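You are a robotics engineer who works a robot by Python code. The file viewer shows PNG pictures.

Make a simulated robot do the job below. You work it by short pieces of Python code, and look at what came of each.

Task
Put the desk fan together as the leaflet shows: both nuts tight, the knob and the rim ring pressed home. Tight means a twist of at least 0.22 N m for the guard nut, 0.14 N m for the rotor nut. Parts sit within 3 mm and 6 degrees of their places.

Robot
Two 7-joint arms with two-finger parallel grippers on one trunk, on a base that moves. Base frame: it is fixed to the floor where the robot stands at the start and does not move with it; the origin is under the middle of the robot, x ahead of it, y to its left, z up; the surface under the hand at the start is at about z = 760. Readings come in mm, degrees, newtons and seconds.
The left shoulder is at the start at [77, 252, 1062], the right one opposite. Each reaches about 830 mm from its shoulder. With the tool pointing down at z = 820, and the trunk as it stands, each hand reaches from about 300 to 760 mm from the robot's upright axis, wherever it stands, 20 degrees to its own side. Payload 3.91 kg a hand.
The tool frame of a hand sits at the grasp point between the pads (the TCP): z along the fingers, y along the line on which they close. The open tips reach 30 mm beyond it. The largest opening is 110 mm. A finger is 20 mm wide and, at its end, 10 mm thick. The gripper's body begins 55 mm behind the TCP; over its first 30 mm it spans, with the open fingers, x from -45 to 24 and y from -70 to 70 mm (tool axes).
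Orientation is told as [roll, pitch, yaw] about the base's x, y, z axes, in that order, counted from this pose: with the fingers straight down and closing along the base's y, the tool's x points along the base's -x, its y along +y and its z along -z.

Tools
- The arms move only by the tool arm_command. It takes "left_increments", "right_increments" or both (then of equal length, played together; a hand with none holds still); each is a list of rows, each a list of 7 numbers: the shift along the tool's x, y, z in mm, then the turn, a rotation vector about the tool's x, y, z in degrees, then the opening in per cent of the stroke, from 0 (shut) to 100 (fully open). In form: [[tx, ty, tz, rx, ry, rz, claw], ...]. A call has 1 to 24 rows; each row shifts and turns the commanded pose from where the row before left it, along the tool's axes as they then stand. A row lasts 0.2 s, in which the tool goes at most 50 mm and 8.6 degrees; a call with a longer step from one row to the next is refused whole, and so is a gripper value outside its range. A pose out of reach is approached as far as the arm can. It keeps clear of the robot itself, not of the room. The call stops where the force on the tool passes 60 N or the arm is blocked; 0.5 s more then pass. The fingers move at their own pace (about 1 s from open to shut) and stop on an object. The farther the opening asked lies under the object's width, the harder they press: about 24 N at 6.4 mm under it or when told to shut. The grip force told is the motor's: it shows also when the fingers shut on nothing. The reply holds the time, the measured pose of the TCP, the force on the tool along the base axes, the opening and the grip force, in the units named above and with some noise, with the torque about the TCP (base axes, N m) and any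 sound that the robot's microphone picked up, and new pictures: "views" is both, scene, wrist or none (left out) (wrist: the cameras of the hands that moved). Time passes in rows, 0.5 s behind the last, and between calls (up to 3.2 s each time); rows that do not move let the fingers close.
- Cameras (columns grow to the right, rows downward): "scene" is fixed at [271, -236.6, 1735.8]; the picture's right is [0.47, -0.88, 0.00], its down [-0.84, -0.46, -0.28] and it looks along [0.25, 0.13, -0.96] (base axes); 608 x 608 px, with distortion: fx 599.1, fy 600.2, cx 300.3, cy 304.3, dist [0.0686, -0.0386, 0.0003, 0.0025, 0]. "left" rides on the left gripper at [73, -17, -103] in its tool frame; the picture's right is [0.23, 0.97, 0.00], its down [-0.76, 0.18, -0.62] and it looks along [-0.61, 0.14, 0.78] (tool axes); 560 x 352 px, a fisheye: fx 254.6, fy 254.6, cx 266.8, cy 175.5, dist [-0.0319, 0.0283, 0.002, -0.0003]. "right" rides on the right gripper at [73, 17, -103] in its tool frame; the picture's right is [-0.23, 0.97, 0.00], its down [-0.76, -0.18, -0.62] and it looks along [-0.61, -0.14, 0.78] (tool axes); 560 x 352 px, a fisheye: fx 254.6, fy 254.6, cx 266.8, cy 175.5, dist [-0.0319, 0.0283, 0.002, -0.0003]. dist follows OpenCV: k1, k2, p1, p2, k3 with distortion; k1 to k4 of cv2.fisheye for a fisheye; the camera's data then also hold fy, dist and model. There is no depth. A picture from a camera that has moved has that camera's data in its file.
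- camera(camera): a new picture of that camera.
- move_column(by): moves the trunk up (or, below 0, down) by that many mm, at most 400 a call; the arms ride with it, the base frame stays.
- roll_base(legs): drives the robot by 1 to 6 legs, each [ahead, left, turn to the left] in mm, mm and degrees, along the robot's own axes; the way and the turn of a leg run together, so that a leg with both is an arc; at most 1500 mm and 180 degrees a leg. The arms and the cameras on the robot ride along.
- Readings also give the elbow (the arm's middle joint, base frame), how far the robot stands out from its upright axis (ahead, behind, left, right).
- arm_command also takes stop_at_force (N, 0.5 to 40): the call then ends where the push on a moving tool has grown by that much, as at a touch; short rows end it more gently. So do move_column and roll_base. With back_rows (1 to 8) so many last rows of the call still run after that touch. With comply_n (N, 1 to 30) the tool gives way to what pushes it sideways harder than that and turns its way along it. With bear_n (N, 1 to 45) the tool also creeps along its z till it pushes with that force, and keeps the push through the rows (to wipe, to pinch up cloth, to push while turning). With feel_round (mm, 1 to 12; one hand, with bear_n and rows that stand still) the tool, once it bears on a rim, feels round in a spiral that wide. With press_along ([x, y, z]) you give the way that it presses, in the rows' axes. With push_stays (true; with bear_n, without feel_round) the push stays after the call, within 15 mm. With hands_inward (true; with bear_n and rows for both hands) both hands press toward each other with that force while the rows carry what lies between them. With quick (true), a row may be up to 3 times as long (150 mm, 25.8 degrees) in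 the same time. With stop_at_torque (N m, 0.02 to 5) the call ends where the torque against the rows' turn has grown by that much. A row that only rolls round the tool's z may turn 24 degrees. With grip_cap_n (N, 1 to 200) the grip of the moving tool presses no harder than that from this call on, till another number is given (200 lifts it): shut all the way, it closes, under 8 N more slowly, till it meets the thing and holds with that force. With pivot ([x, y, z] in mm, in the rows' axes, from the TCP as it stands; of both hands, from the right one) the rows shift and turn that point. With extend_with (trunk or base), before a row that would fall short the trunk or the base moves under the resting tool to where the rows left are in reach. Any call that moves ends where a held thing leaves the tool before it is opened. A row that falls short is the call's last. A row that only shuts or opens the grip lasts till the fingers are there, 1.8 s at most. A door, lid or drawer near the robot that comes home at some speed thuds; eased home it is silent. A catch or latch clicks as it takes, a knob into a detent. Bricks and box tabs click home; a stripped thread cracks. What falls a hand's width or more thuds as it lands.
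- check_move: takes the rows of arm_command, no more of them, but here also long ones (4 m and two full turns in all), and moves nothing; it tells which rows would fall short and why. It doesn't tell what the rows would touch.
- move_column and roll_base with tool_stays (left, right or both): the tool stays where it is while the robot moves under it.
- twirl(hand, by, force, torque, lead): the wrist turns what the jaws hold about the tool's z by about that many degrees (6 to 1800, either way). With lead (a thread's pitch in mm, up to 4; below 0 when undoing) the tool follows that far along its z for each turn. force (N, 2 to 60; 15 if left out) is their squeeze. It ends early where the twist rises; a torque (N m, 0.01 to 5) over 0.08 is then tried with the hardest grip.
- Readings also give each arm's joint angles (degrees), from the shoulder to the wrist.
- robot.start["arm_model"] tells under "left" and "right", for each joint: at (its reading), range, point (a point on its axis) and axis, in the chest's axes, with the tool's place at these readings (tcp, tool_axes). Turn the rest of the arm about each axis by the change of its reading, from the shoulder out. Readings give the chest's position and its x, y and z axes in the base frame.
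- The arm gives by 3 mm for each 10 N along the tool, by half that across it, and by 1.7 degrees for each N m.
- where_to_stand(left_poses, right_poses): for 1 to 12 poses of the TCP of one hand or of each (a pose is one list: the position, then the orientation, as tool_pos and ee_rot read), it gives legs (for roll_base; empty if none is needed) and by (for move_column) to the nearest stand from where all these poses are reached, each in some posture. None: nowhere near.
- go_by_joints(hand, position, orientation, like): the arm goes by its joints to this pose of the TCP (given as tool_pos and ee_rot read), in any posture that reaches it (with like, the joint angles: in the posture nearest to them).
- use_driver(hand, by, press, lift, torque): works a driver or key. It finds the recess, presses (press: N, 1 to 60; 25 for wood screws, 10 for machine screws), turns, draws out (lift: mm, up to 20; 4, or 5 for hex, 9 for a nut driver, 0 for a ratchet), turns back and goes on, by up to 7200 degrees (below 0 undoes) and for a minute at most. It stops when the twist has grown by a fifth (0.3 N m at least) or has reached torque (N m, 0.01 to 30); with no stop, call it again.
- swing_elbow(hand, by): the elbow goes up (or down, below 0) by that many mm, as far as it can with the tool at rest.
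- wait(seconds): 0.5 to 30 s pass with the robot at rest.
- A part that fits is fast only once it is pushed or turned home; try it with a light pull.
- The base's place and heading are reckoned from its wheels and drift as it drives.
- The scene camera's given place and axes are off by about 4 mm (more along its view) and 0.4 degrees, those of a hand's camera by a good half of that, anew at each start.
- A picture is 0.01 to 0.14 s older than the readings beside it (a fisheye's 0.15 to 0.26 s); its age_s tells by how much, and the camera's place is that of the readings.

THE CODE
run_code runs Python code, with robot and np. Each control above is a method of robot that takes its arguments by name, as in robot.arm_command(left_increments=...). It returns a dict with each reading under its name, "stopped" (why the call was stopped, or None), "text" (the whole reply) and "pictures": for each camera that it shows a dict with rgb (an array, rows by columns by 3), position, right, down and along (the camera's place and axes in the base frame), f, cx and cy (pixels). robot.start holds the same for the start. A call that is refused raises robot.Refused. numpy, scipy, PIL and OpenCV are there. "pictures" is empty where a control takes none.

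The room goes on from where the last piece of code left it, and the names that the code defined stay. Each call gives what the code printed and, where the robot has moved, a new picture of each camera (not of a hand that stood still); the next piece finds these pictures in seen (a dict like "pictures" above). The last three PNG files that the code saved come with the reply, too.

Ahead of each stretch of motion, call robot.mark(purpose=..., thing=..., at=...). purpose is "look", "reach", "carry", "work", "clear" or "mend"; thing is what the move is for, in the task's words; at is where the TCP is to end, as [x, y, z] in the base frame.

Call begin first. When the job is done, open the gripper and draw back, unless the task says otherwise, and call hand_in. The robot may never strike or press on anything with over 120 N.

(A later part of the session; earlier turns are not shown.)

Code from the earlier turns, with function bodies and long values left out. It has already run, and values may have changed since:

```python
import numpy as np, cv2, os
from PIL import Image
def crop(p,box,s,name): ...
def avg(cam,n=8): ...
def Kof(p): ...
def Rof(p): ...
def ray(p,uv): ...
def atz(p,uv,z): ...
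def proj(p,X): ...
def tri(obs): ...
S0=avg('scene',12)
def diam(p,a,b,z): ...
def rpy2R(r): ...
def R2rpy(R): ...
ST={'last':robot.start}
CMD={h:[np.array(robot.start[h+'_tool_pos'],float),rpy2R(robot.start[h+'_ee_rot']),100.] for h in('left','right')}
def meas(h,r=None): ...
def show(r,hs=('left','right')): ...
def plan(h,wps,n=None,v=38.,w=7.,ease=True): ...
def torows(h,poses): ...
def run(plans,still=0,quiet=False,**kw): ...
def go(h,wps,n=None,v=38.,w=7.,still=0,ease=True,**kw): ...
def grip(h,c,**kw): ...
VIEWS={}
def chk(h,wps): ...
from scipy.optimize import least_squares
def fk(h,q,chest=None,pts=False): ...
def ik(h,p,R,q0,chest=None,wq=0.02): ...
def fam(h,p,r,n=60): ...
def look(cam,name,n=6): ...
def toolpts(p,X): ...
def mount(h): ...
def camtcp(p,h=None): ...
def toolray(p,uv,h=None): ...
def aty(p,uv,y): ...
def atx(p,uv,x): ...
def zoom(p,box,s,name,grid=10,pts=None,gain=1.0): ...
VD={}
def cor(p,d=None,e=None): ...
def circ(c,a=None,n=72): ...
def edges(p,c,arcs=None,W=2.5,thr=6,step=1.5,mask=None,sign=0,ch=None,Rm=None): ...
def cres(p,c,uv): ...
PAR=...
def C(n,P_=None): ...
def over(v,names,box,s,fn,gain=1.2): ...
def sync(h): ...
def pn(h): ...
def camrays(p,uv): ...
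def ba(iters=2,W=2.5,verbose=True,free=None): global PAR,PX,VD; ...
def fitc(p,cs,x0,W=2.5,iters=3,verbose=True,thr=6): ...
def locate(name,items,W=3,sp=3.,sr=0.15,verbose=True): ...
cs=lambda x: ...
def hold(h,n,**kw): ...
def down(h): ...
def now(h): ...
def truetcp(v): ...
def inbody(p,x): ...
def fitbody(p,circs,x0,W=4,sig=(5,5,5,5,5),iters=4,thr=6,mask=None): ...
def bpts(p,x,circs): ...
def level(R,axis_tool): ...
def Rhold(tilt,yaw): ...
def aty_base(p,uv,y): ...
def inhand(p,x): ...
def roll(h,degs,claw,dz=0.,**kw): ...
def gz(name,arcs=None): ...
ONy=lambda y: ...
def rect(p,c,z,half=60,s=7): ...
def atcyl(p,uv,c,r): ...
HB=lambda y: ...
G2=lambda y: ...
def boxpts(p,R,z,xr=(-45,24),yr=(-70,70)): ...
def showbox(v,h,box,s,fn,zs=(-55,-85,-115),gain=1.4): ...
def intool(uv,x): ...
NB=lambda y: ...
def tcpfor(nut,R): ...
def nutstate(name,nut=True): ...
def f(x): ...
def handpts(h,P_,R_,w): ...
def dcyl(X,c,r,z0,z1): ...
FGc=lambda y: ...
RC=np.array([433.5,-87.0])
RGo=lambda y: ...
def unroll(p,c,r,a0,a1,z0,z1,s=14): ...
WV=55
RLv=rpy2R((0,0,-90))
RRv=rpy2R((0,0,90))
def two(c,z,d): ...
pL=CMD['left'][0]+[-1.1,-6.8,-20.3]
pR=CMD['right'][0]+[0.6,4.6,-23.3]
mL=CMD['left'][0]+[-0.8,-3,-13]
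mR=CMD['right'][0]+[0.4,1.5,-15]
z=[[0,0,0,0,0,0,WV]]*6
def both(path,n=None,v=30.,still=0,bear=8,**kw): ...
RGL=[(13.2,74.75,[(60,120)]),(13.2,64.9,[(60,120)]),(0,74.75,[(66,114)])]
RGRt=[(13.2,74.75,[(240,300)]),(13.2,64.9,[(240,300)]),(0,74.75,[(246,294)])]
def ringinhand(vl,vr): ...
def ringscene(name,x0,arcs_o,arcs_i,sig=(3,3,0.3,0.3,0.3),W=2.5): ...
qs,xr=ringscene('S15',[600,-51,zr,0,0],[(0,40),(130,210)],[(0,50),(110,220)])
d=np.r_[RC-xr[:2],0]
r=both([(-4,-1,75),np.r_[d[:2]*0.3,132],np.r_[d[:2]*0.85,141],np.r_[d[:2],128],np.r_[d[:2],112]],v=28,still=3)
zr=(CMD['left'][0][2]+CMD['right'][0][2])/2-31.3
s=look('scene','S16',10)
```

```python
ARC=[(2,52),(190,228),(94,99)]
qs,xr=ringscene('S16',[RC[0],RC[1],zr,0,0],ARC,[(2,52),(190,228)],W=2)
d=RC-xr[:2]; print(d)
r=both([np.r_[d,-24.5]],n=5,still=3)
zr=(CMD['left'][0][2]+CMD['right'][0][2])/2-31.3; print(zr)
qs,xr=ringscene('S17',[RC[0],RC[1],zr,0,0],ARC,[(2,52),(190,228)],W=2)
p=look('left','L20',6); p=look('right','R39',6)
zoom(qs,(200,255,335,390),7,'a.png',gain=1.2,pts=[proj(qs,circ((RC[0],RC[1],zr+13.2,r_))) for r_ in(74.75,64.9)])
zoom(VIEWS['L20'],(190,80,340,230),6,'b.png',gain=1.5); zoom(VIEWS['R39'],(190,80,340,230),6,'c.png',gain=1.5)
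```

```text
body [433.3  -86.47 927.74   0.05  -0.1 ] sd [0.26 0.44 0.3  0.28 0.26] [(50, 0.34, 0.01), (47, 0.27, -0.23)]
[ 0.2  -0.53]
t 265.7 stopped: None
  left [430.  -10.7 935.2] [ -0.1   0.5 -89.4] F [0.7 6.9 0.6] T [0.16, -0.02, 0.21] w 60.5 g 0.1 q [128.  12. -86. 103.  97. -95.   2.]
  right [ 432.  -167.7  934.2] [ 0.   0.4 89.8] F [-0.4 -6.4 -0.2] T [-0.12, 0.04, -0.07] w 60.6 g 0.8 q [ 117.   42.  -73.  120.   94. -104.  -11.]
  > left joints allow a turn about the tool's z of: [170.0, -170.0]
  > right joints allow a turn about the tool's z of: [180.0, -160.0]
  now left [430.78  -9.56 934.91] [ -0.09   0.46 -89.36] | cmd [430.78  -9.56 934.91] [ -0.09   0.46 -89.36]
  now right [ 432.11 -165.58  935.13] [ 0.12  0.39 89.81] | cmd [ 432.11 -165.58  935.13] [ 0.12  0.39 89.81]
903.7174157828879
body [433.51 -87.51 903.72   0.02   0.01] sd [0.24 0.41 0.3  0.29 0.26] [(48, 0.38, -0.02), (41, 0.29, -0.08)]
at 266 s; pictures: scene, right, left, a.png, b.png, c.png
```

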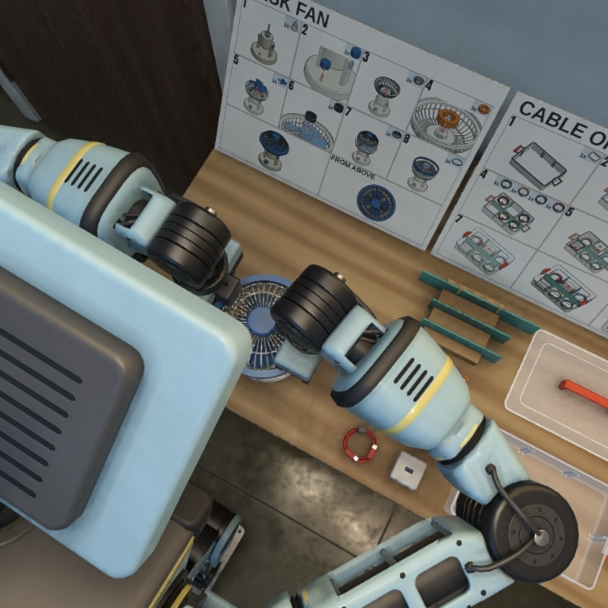

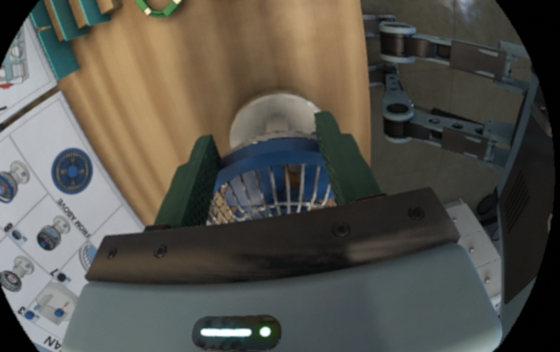

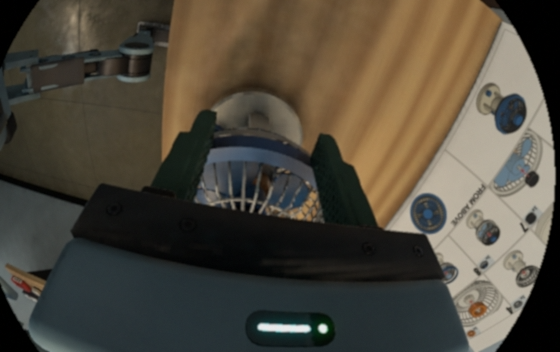

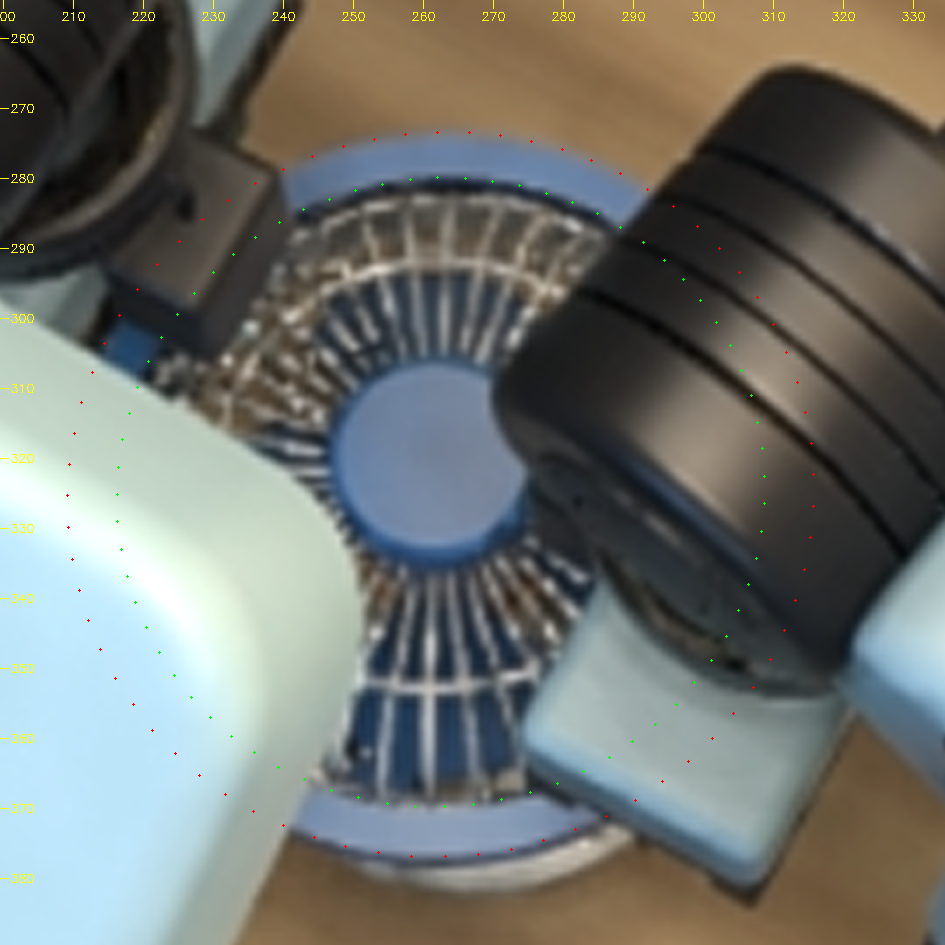

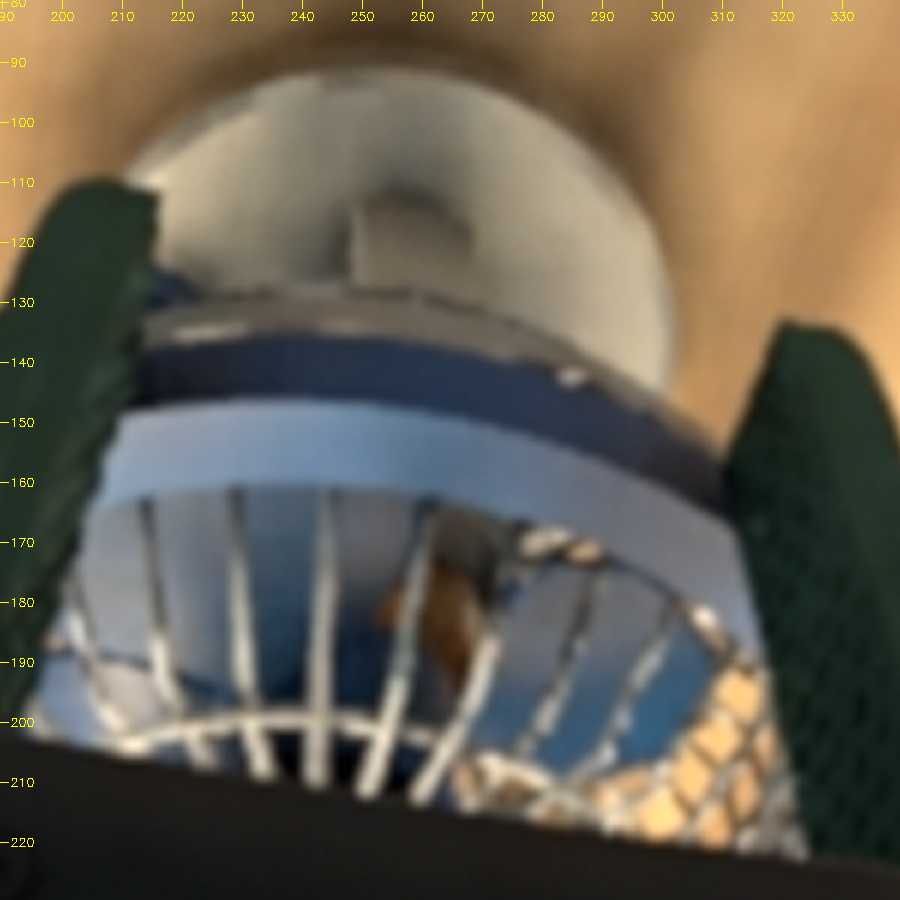

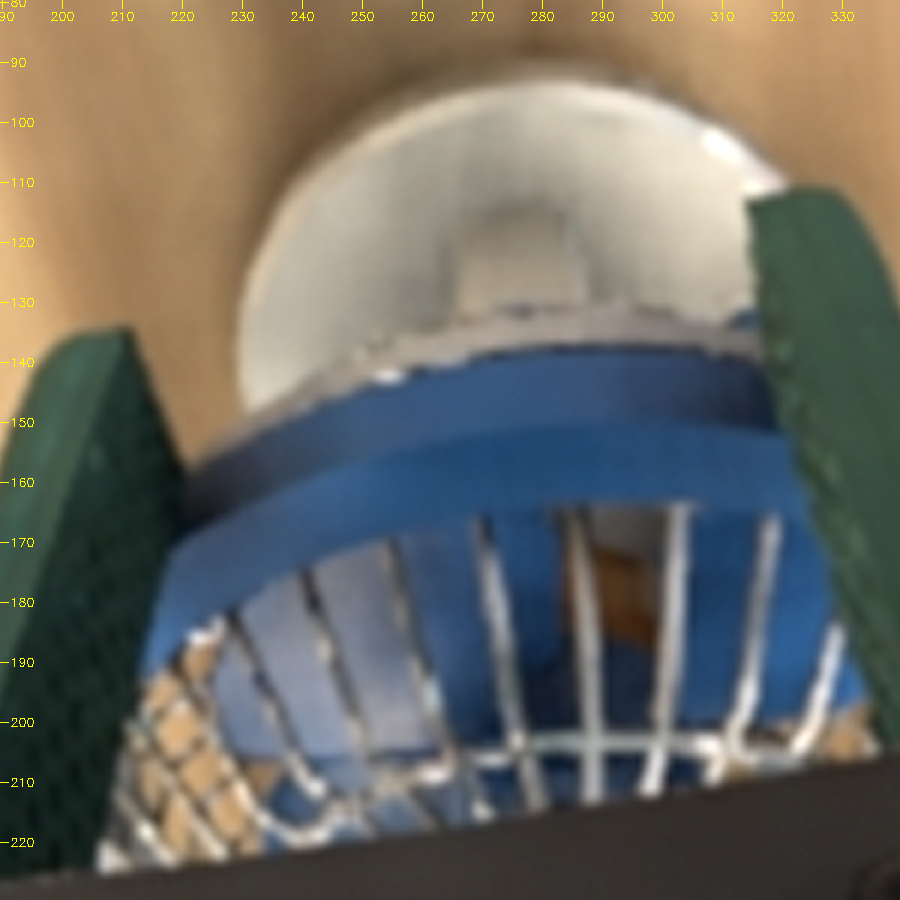

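```python
r=both([(0,0.4,-3),(0,0.4,-21)],n=12,ease=False,stop_at_force=3.5)
r=robot.wait(seconds=0.5); show(r); sync('left'); sync('right')
zr=(CMD['left'][0][2]+CMD['right'][0][2])/2-31.3; print(zr)
qs,xr=ringscene('S18',[RC[0],RC[1],zr,0,0],ARC,[(2,52),(190,228)],W=2)
p=look('left','L21',6); p=look('right','R40',6)
zoom(qs,(200,255,335,390),7,'a.png',gain=1.2,pts=[proj(qs,circ((RC[0],RC[1],zr+13.2,r_))) for r_ in(74.75,64.9)])
zoom(VIEWS['L21'],(190,80,340,230),6,'b.png',gain=1.5); zoom(VIEWS['R40'],(190,80,340,230),6,'c.png',gain=1.5)
```

```text
t 268.7 stopped: stopped in row 12 (right hand): the force on the tool changed by as much as was asked; the commanded pose now lies on the row's line, as far along as the tool got
  left [430.6  -9.9 917.6] [  0.2   0.5 -89.5] F [0.7 1.  0.9] T [0.02, -0.02, 0.05] w 60.3 g 0.2 q [126.  13. -87. 103.  95. -94.   2.]
  right [ 431.8 -166.3  916.2] [-0.1  0.4 89.7] F [ 0.  -2.4  0.1] T [-0.03, 0.02, -0.01] w 60.0 g 0.5 q [ 115.   42.  -74.  121.   91. -103.  -11.]
  > left joints allow a turn about the tool's z of: [170.0, -170.0]
  > right joints allow a turn about the tool's z of: [180.0, -160.0]
  > heard: snap
  > stopped in row 12 (right hand): the force on the tool changed by as much as was asked; the commanded pose now lies on the row's line, as far along as the tool got
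  now left [431.41  -9.41 917.98] [  0.14   0.57 -89.44] | cmd [431.41  -9.41 917.98] [  0.14   0.57 -89.44]
  now right [ 432.7  -165.09  916.91] [-0.    0.43 89.76] | cmd [ 432.7  -165.09  916.91] [-0.    0.43 89.76]
t 269.2 stopped: None
  left [430.6  -9.9 917.6] [  0.2   0.5 -89.5] F [0.4 1.  0.5] T [0.05, -0.02, 0.05] w 60.3 g 0.2 q [126.  13. -87. 103.  95. -94.   2.]
  right [ 431.8 -166.3  916.1] [-0.1  0.4 89.7] F [ 0.3 -1.6  0.9] T [-0.03, -0.01, -0.02] w 60.0 g 0.2 q [ 115.   42.  -74.  121.   91. -103.  -11.]
886.1107728294144
body [433.45 -86.56 886.09  -0.01   0.07] sd [0.3  0.53 0.3  0.29 0.26] [(47, 0.12, 0.14), (32, 0.54, -0.11)]
at 269 s; pictures: scene, right, left, a.png, b.png, c.png
```

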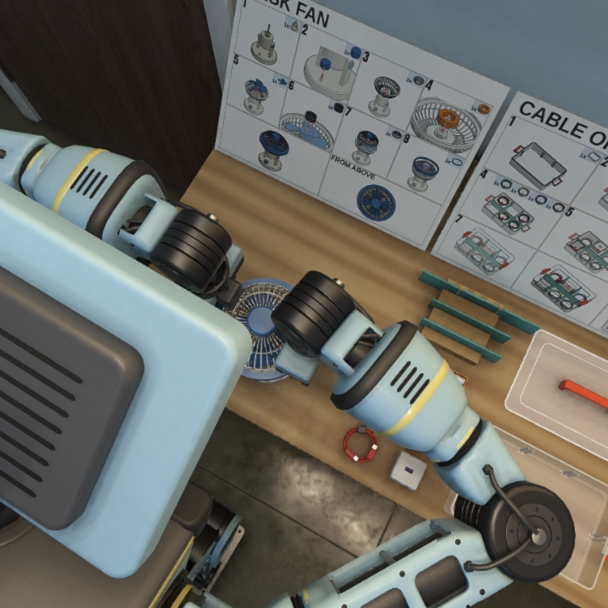

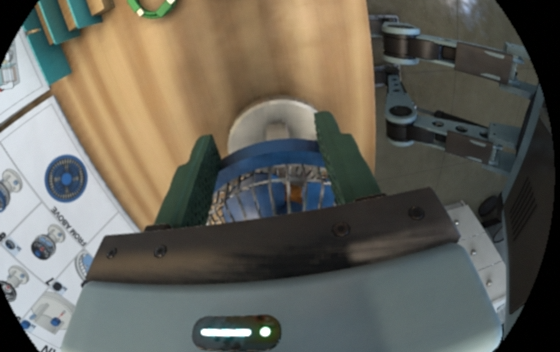

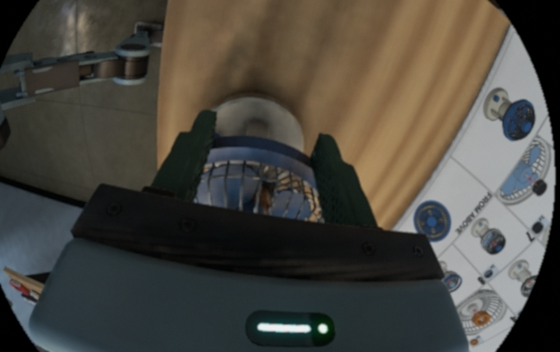

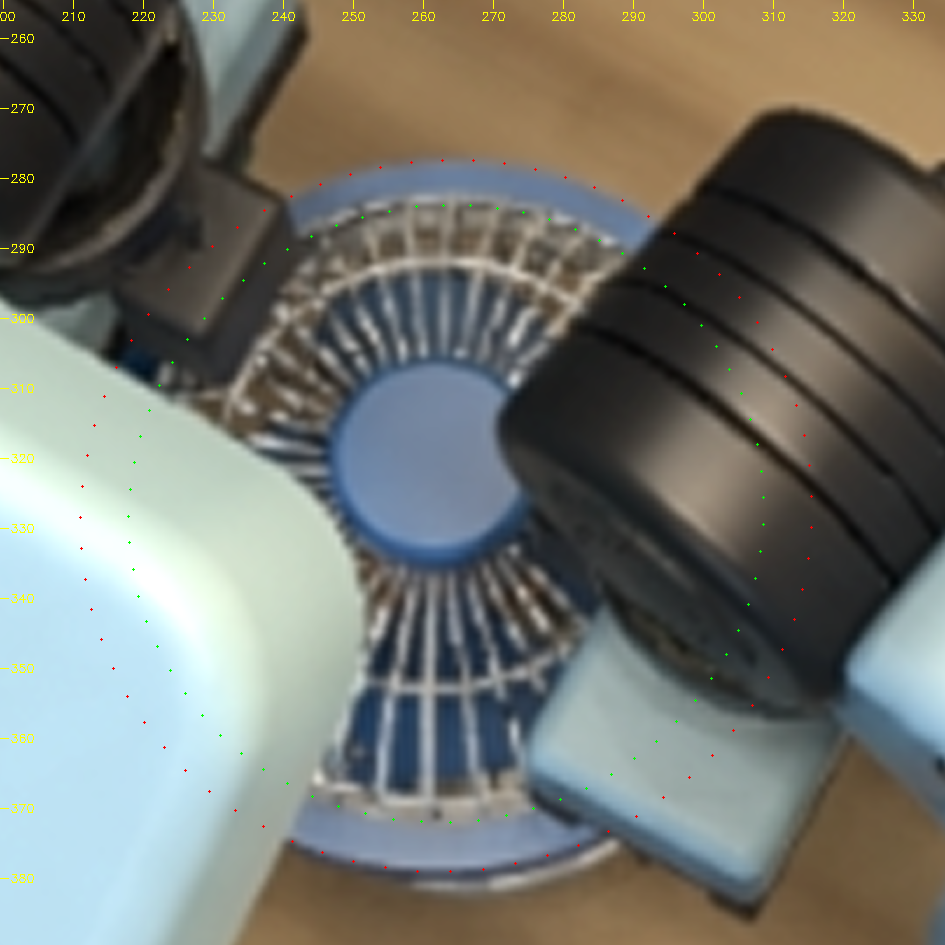

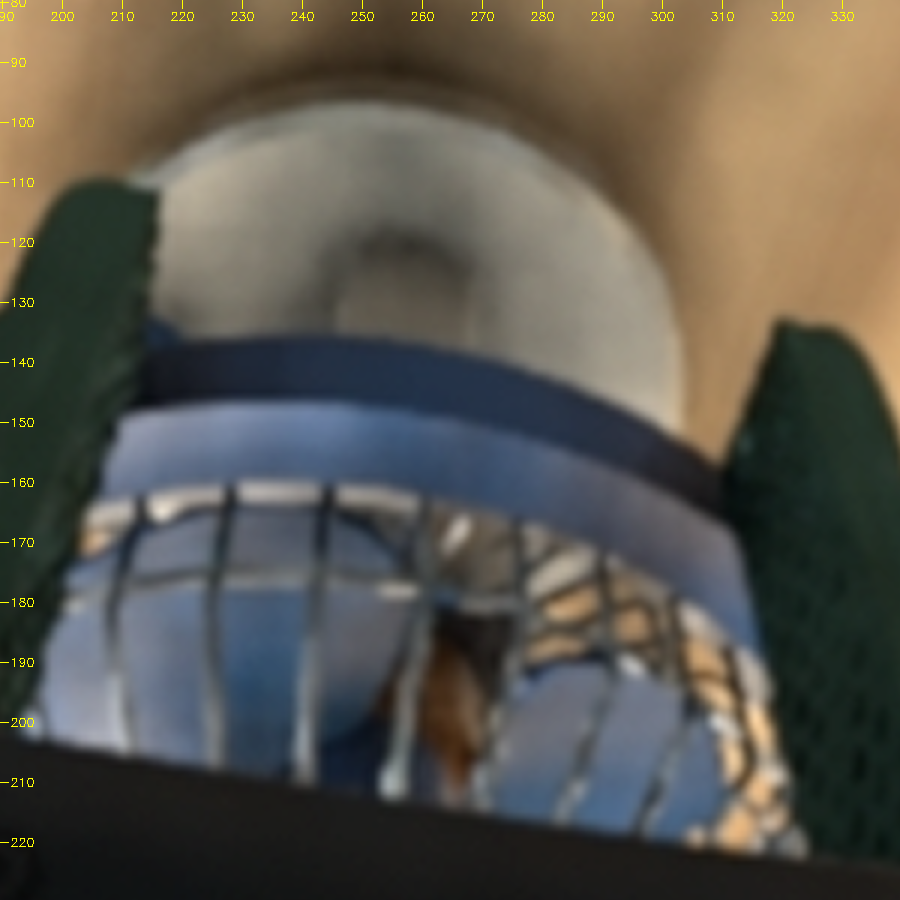

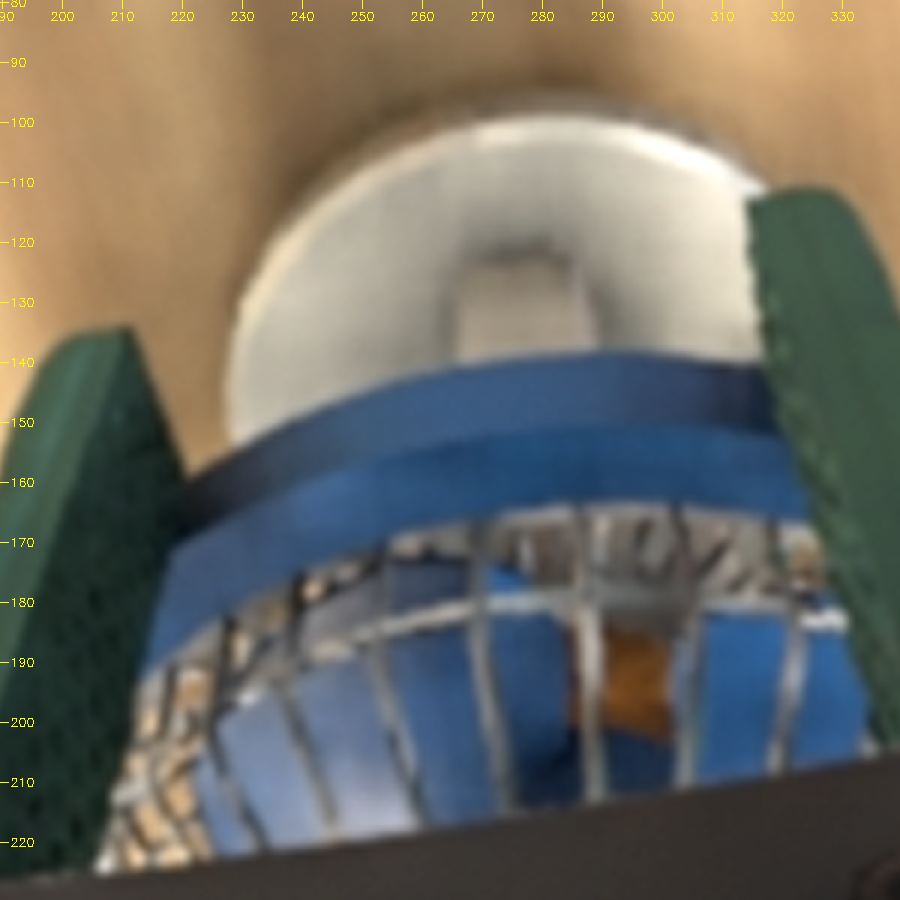

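```python
robot.mark(purpose='work',thing='rim ring',at=[432.7,-165,918])
D=[0,0,0,0.5,0.5,0,0,0,0]
a={h+'_increments':[[0,0,-d,0,0,0,WV] for d in D] for h in('left','right')}
r=robot.arm_command(**a,hands_inward=True,bear_n=8); show(r); print([l for l in r['text'].split('\n') if 'mean' in l]); sync('left'); sync('right'); pn('left'); pn('right')
p=look('left','L22',6); p=look('right','R41',6)
Image.fromarray(np.vstack([np.hstack([zoom(VIEWS[v],(200,85,330,215),4.5,'a.png',gain=1.5) for v in vv]) for vv in(('L21','L22'),('R40','R41'))])).save('a.png')
```

```text
t 271.1 stopped: None
  left [432.5  -9.8 918.3] [ -0.2   1.  -89.5] F [-0.9 10.6 -0.9] T [0.26, 0.02, -0.08] w 60.5 g 0.7 q [126.  12. -87. 103.  95. -94.   1.]
  right [ 432.  -165.8  916.2] [ 0.   0.9 89.7] F [ -1.4 -10.3  -0.9] T [-0.25, 0.04, 0.06] w 59.8 g 0.5 q [ 116.   42.  -74.  121.   91. -103.  -11.]
  > left joints allow a turn about the tool's z of: [170.0, -170.0]
  > right joints allow a turn about the tool's z of: [180.0, -160.0]
['left_mean force: [-1.14, 7.78, -0.61]', 'right_mean force: [-0.38, -7.34, -1.4]']
  now left [432.31  -9.82 918.92] [ -0.15   1.04 -89.49] | cmd [432.31  -9.82 918.92] [ -0.15   1.04 -89.49]
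  now right [ 432.44 -164.31  917.36] [ 0.08  1.01 89.69] | cmd [ 432.44 -164.31  917.36] [ 0.08  1.01 89.69]
at 271 s; pictures: scene, a.png
```

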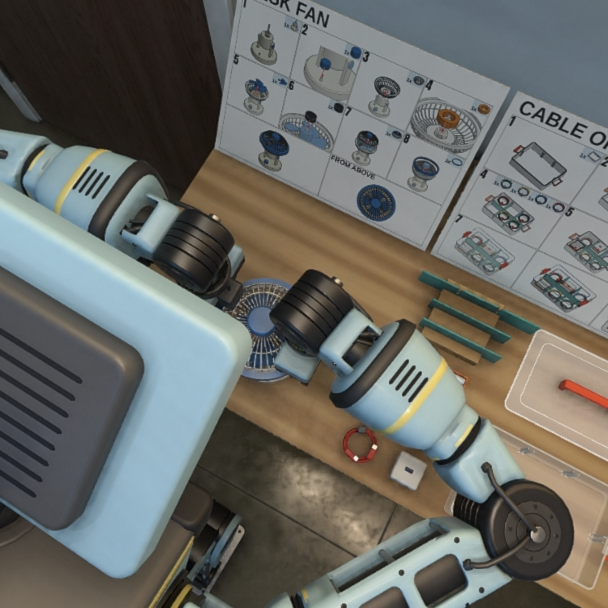

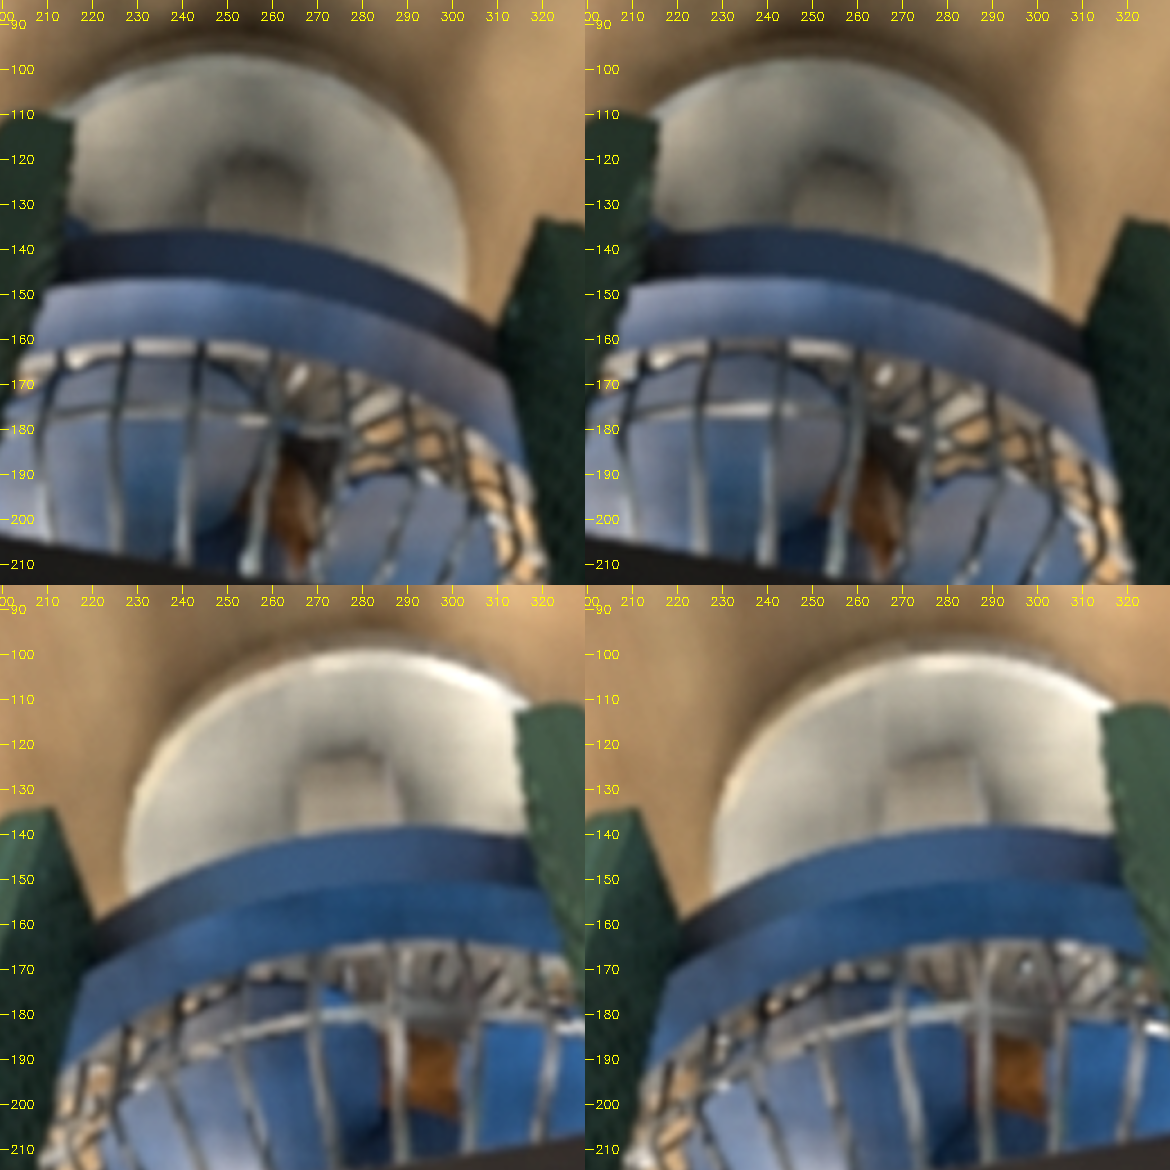

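```python
robot.mark(purpose='clear',thing='rim ring',at=[432,-270,985])
pL=CMD['left'][0].copy(); pR=CMD['right'][0].copy(); CMD['left'][1]=RLv; CMD['right'][1]=RRv; CMD['left'][2]=WV; CMD['right'][2]=WV
pl=plan('left',[(pL+[0,12,-0.5],None,None),(pL+[0,45,15],None,70),(pL+[0,110,70],None,100)],n=8)
pr=plan('right',[(pR+[0,-12,-0.5],None,None),(pR+[0,-45,15],None,70),(pR+[0,-105,68],None,100)],n=8)
r=run({'left':pl,'right':pr}); r=robot.wait(seconds=1.0); ST['last']=r
s=look('scene','S19',12); qs=cor('S19')
xr=fitbody(qs,[(13.2,74.75,[(-110,95)]),(13.2,64.9,[(150,170),(-160,-60)])],[RC[0],RC[1],886,0,0],W=2,sig=(3,3,0.5,1,1))
xf=fitbody(qs,[(47.4,20.5,[(-40,100)]),(35,20.5,[(180,250)])],[RC[0],RC[1],892,0,0],W=2,sig=(3,3,0.2,0.2,0.2))
zoom(s,(205,265,335,395),7,'a.png',gain=1.2)
Image.fromarray(np.hstack([S0['rgb'][140:540,140:600],s['rgb'][140:540,140:600]])).resize((1380,600),Image.LANCZOS).save('b.png')
```

```text
t 273.3 stopped: None
  left [431.7  95.8 990.3] [  0.    0.1 -89.6] F [ 0.   0.6 -0.4] T [0.04, 0.01, 0.0] w 107.6 g 0.0 q [ 130.   30.  -81.  113.  102. -100.   -5.]
  right [ 431.8 -268.2  984.2] [ 0.3  0.2 89.8] F [1.  0.2 0.1] T [-0.01, -0.01, -0.03] w 108.0 g 0.0 q [ 122.   58.  -72.  120.  100. -106.  -26.]
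  > left joints allow a turn about the tool's z of: [170.0, -180.0]
  > right joints allow a turn about the tool's z of: [200.0, -140.0]
body [434.07 -86.27 885.83  -1.45   2.38] sd [0.26 0.24 0.49 0.63 0.67] [(120, 0.39, -0.04), (38, 0.77, 0.23)]
body [433.7  -87.82 891.98   0.01  -0.01] sd [0.26 0.32 0.2  0.2  0.2 ] [(21, 0.63, 0.52), (11, 0.41, 0.32)]
at 274 s; pictures: scene, right, left, a.png, b.png
```

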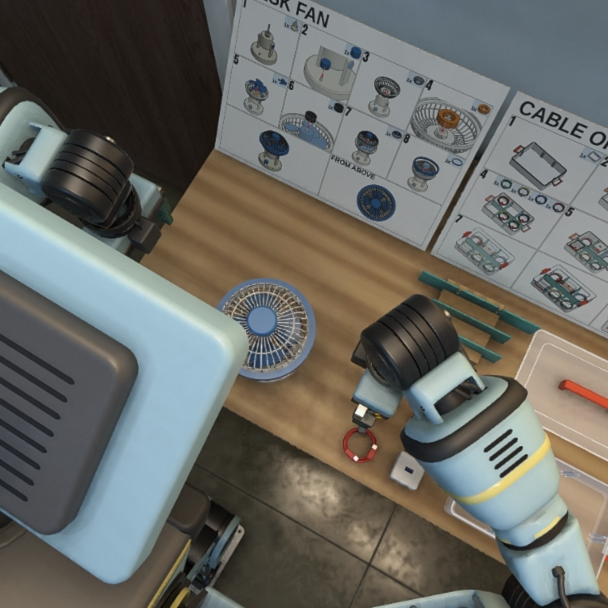

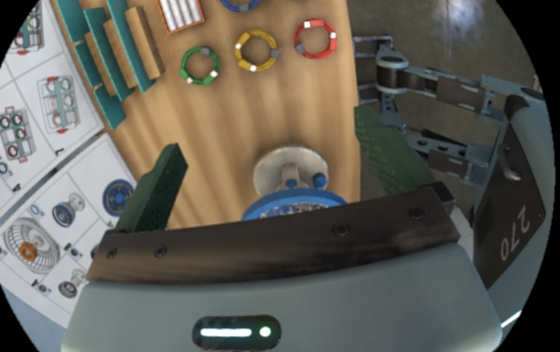

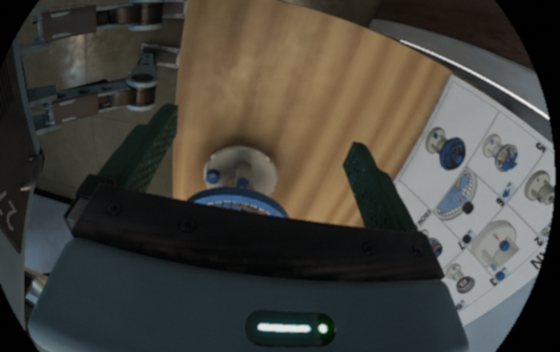

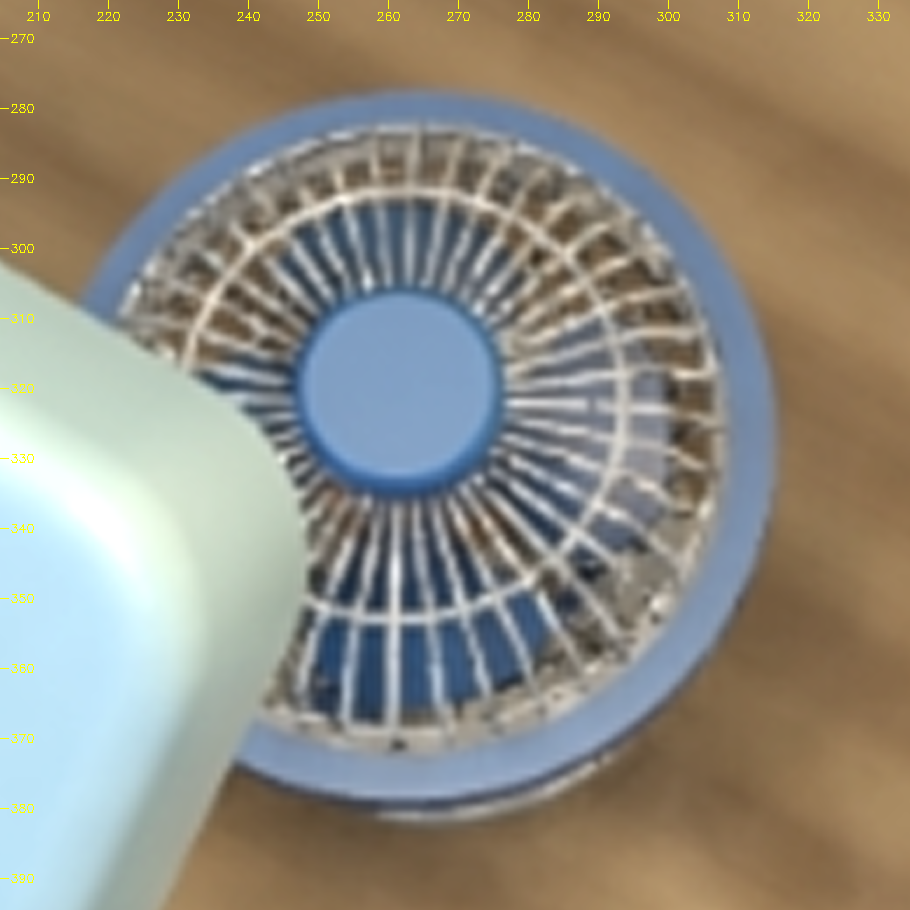

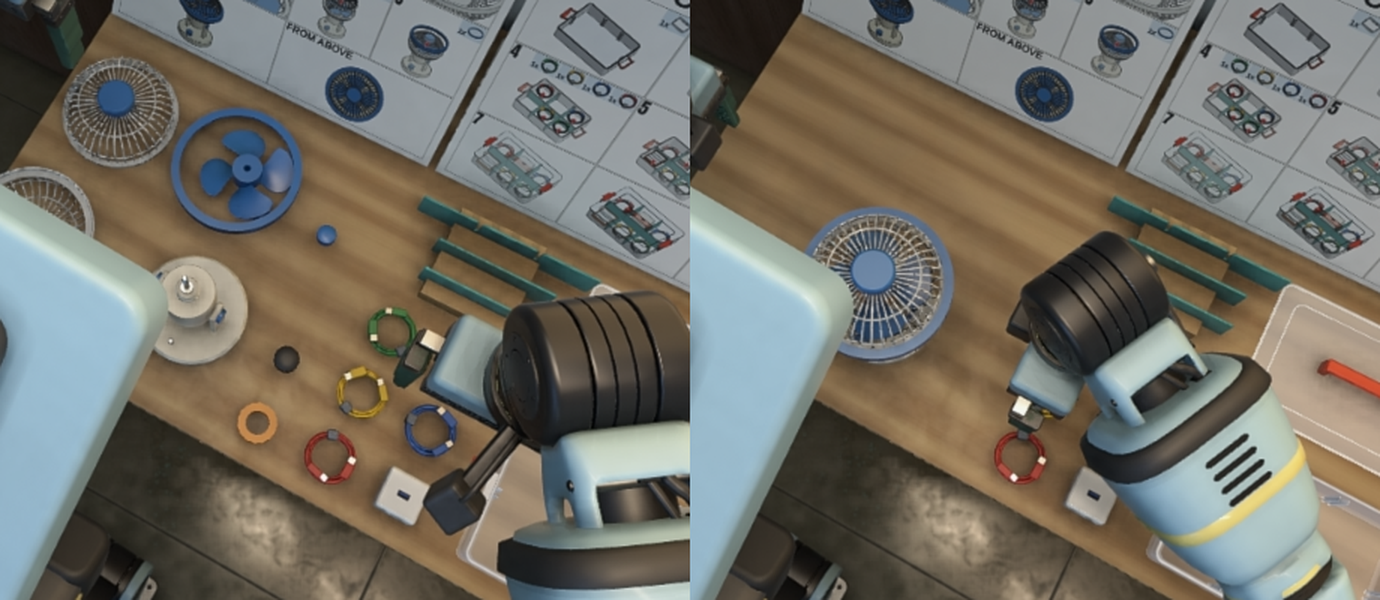

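```python
p=look('left','L23',10); p=look('right','R42',10)
BC=(433.9,-86.6)
locate('L23',[((*BC,PAR['bz'],PAR['br']),[(10,170)]),((*BC,PAR['b2z'],PAR['b2r']),[(50,130)])],W=3,sp=1.2,sr=0.05)
locate('R42',[((*BC,PAR['bz'],PAR['br']),[(190,350)]),((*BC,PAR['b2z'],PAR['b2r']),[(230,310)])],W=3,sp=1.2,sr=0.05)
x0=np.array([433.6,-86.7,886,0,0]); O=[]
for v,G in(('L23',[(13.2,74.75,[(45,135)]),(0,74.75,[(45,135)])]),('R42',[(13.2,74.75,[(228,312)]),(0,74.75,[(228,312)])]),('S19',[(13.2,74.75,[(-70,95)]),(0,74.75,[(190,260)])])):
    for z,r_,a in G: O.append((v,(0,0,z,r_),edges(inbody(cor(v),x0),(0,0,z,r_),a,W=2.2)))
s=least_squares(lambda x:np.concatenate([cres(inbody(cor(v),x),c,uv) for v,c,uv in O]),x0,loss='soft_l1',f_scale=0.3); print('ring',s.x,np.std(s.fun))
G=[(13.2,74.75,None),(0,74.75,None)]
a=zoom(cor('L23'),(175,135,305,225),8,'a.png',pts=bpts(cor('L23'),s.x,G),gain=1.4); b=zoom(cor('R42'),(230,135,360,225),8,'a.png',pts=bpts(cor('R42'),s.x,G),gain=1.4); Image.fromarray(np.vstack([a,b])).save('a.png')
```

```text
L23 shift [-0.61 -2.64  1.64] rot [-0.03  0.   -0.01] tcp [429.21  95.2  992.62] vs cam [429.84  97.91 990.94] vs read [431.5  96.  990.7] cost 20.6
R42 shift [0.03 1.21 2.39] rot [ 0.02 -0.    0.  ] tcp [ 432.91 -263.95  989.01] vs cam [ 432.87 -265.2   986.59] vs read [ 431.5 -267.4  984.9] cost 12.9
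Traceback (most recent call last):
  File "code88", line 9, in <lambda>
    s=least_squares(lambda x:np.concatenate([cres(inbody(cor(v),x),c,uv) for v,c,uv in O]),x0,loss='soft_l1',f_scale=0.3); print('ring',s.x,np.std(s.fun))
                                             ~~~~^^^^^^^^^^^^^^^^^^^^^^^
  File "code15", line 41, in cres
    X=np.atleast_2d(atz(p,uv,c[2])); a=np.degrees(np.arctan2(X[:,1]-c[1],X[:,0]-c[0]))
                    ~~~^^^^^^^^^^^
  File "code2", line 19, in atz
    d=ray(p,uv); o=np.array(p['position'],float); t=(z-o[2])/d[:,2]
  File "code2", line 16, in ray
    n=n.reshape(-1,2); d=np.c_[n,np.ones(len(n))]@Rof(p).T
      ^^^^^^^^^
AttributeError: 'NoneType' object has no attribute 'reshape'
at 274 s; pictures: none, as the robot has not moved
```

```python
for v in('L23','R42'): VD[v]=np.zeros(6)
O=[]
for v,G in(('L23',[(13.2,74.75,[(45,135)]),(0,74.75,[(45,135)])]),('R42',[(13.2,74.75,[(228,312)]),(0,74.75,[(228,312)])]),('S19',[(13.2,74.75,[(-70,95)]),(0,74.75,[(190,260)])])):
    for z,r_,a in G: O.append((v,(0,0,z,r_),edges(inbody(cor(v),x0),(0,0,z,r_),a,W=2.5)))
O=[o for o in O if len(o[2])>2]; print([(v,c[2],len(uv)) for v,c,uv in O])
s=least_squares(lambda x:np.concatenate([cres(inbody(cor(v),x),c,uv) for v,c,uv in O]),x0,loss='soft_l1',f_scale=0.3); print('ring',s.x,np.std(s.fun))
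G=[(13.2,74.75,None),(0,74.75,None)]
a=zoom(cor('L23'),(175,135,305,225),8,'a.png',pts=bpts(cor('L23'),x0,G),gain=1.4); b=zoom(cor('R42'),(230,135,360,225),8,'a.png',pts=bpts(cor('R42'),x0,G),gain=1.4); Image.fromarray(np.vstack([a,b])).save('a.png')
```

```text
[('L23', 13.2, 49), ('L23', 0, 49), ('R42', 13.2, 48), ('R42', 0, 48), ('S19', 13.2, 97), ('S19', 0, 40)]
ring [433.16 -86.97 887.36  -0.92  -0.12] 0.7178292849493285
at 274 s; pictures: a.png
```

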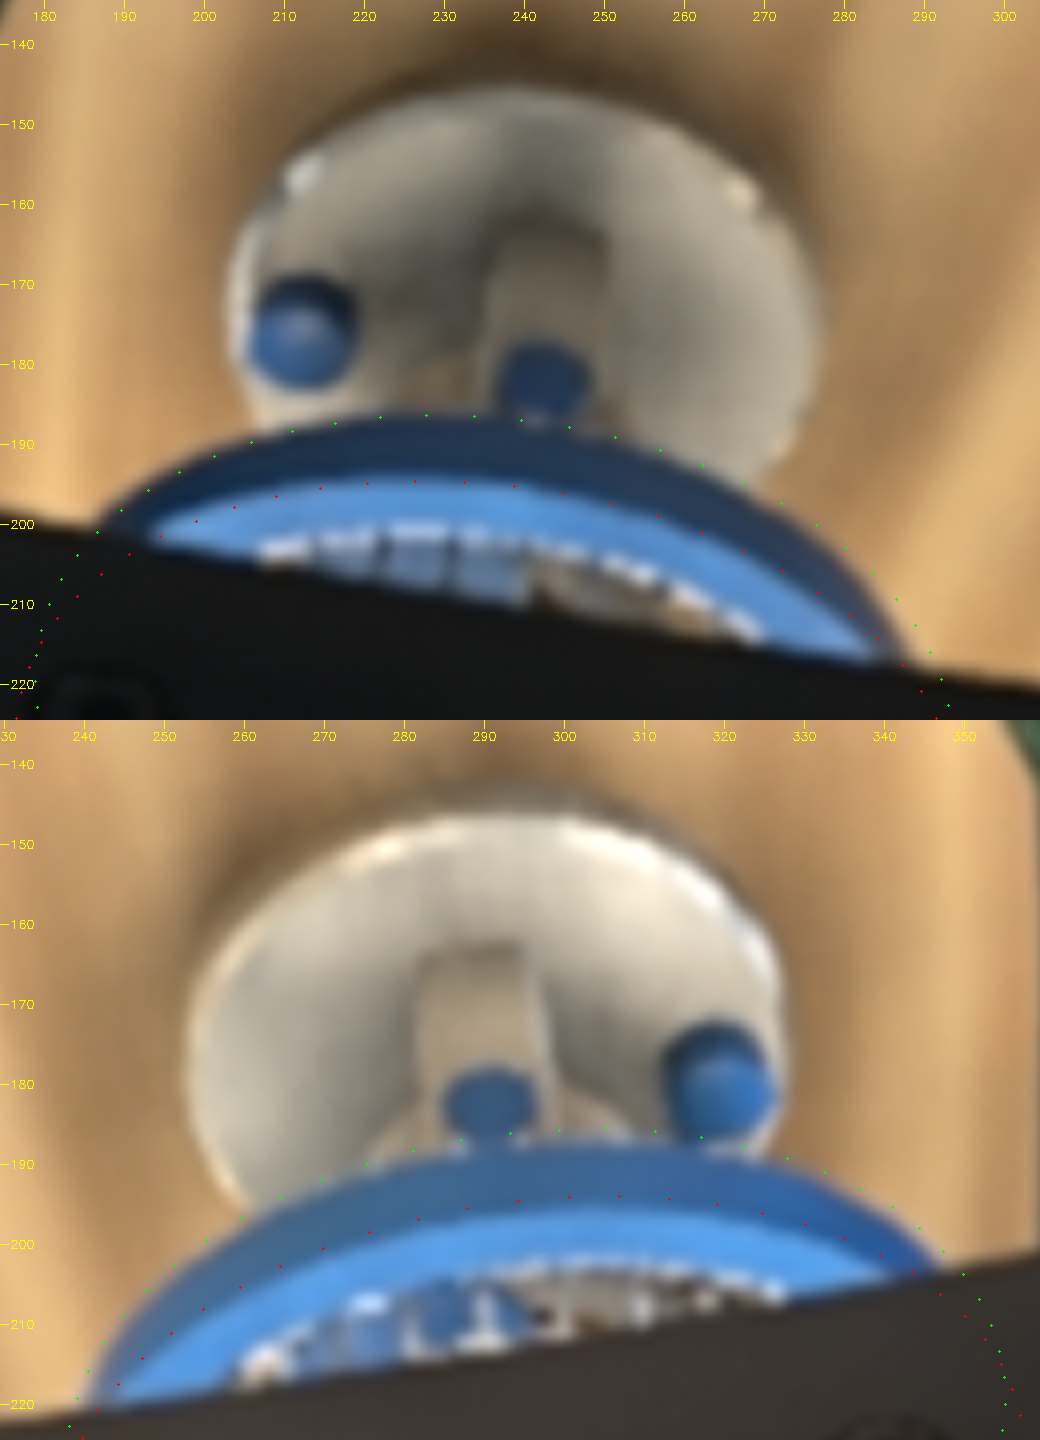

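Request:
hand_in()

```text
Handed in.
```

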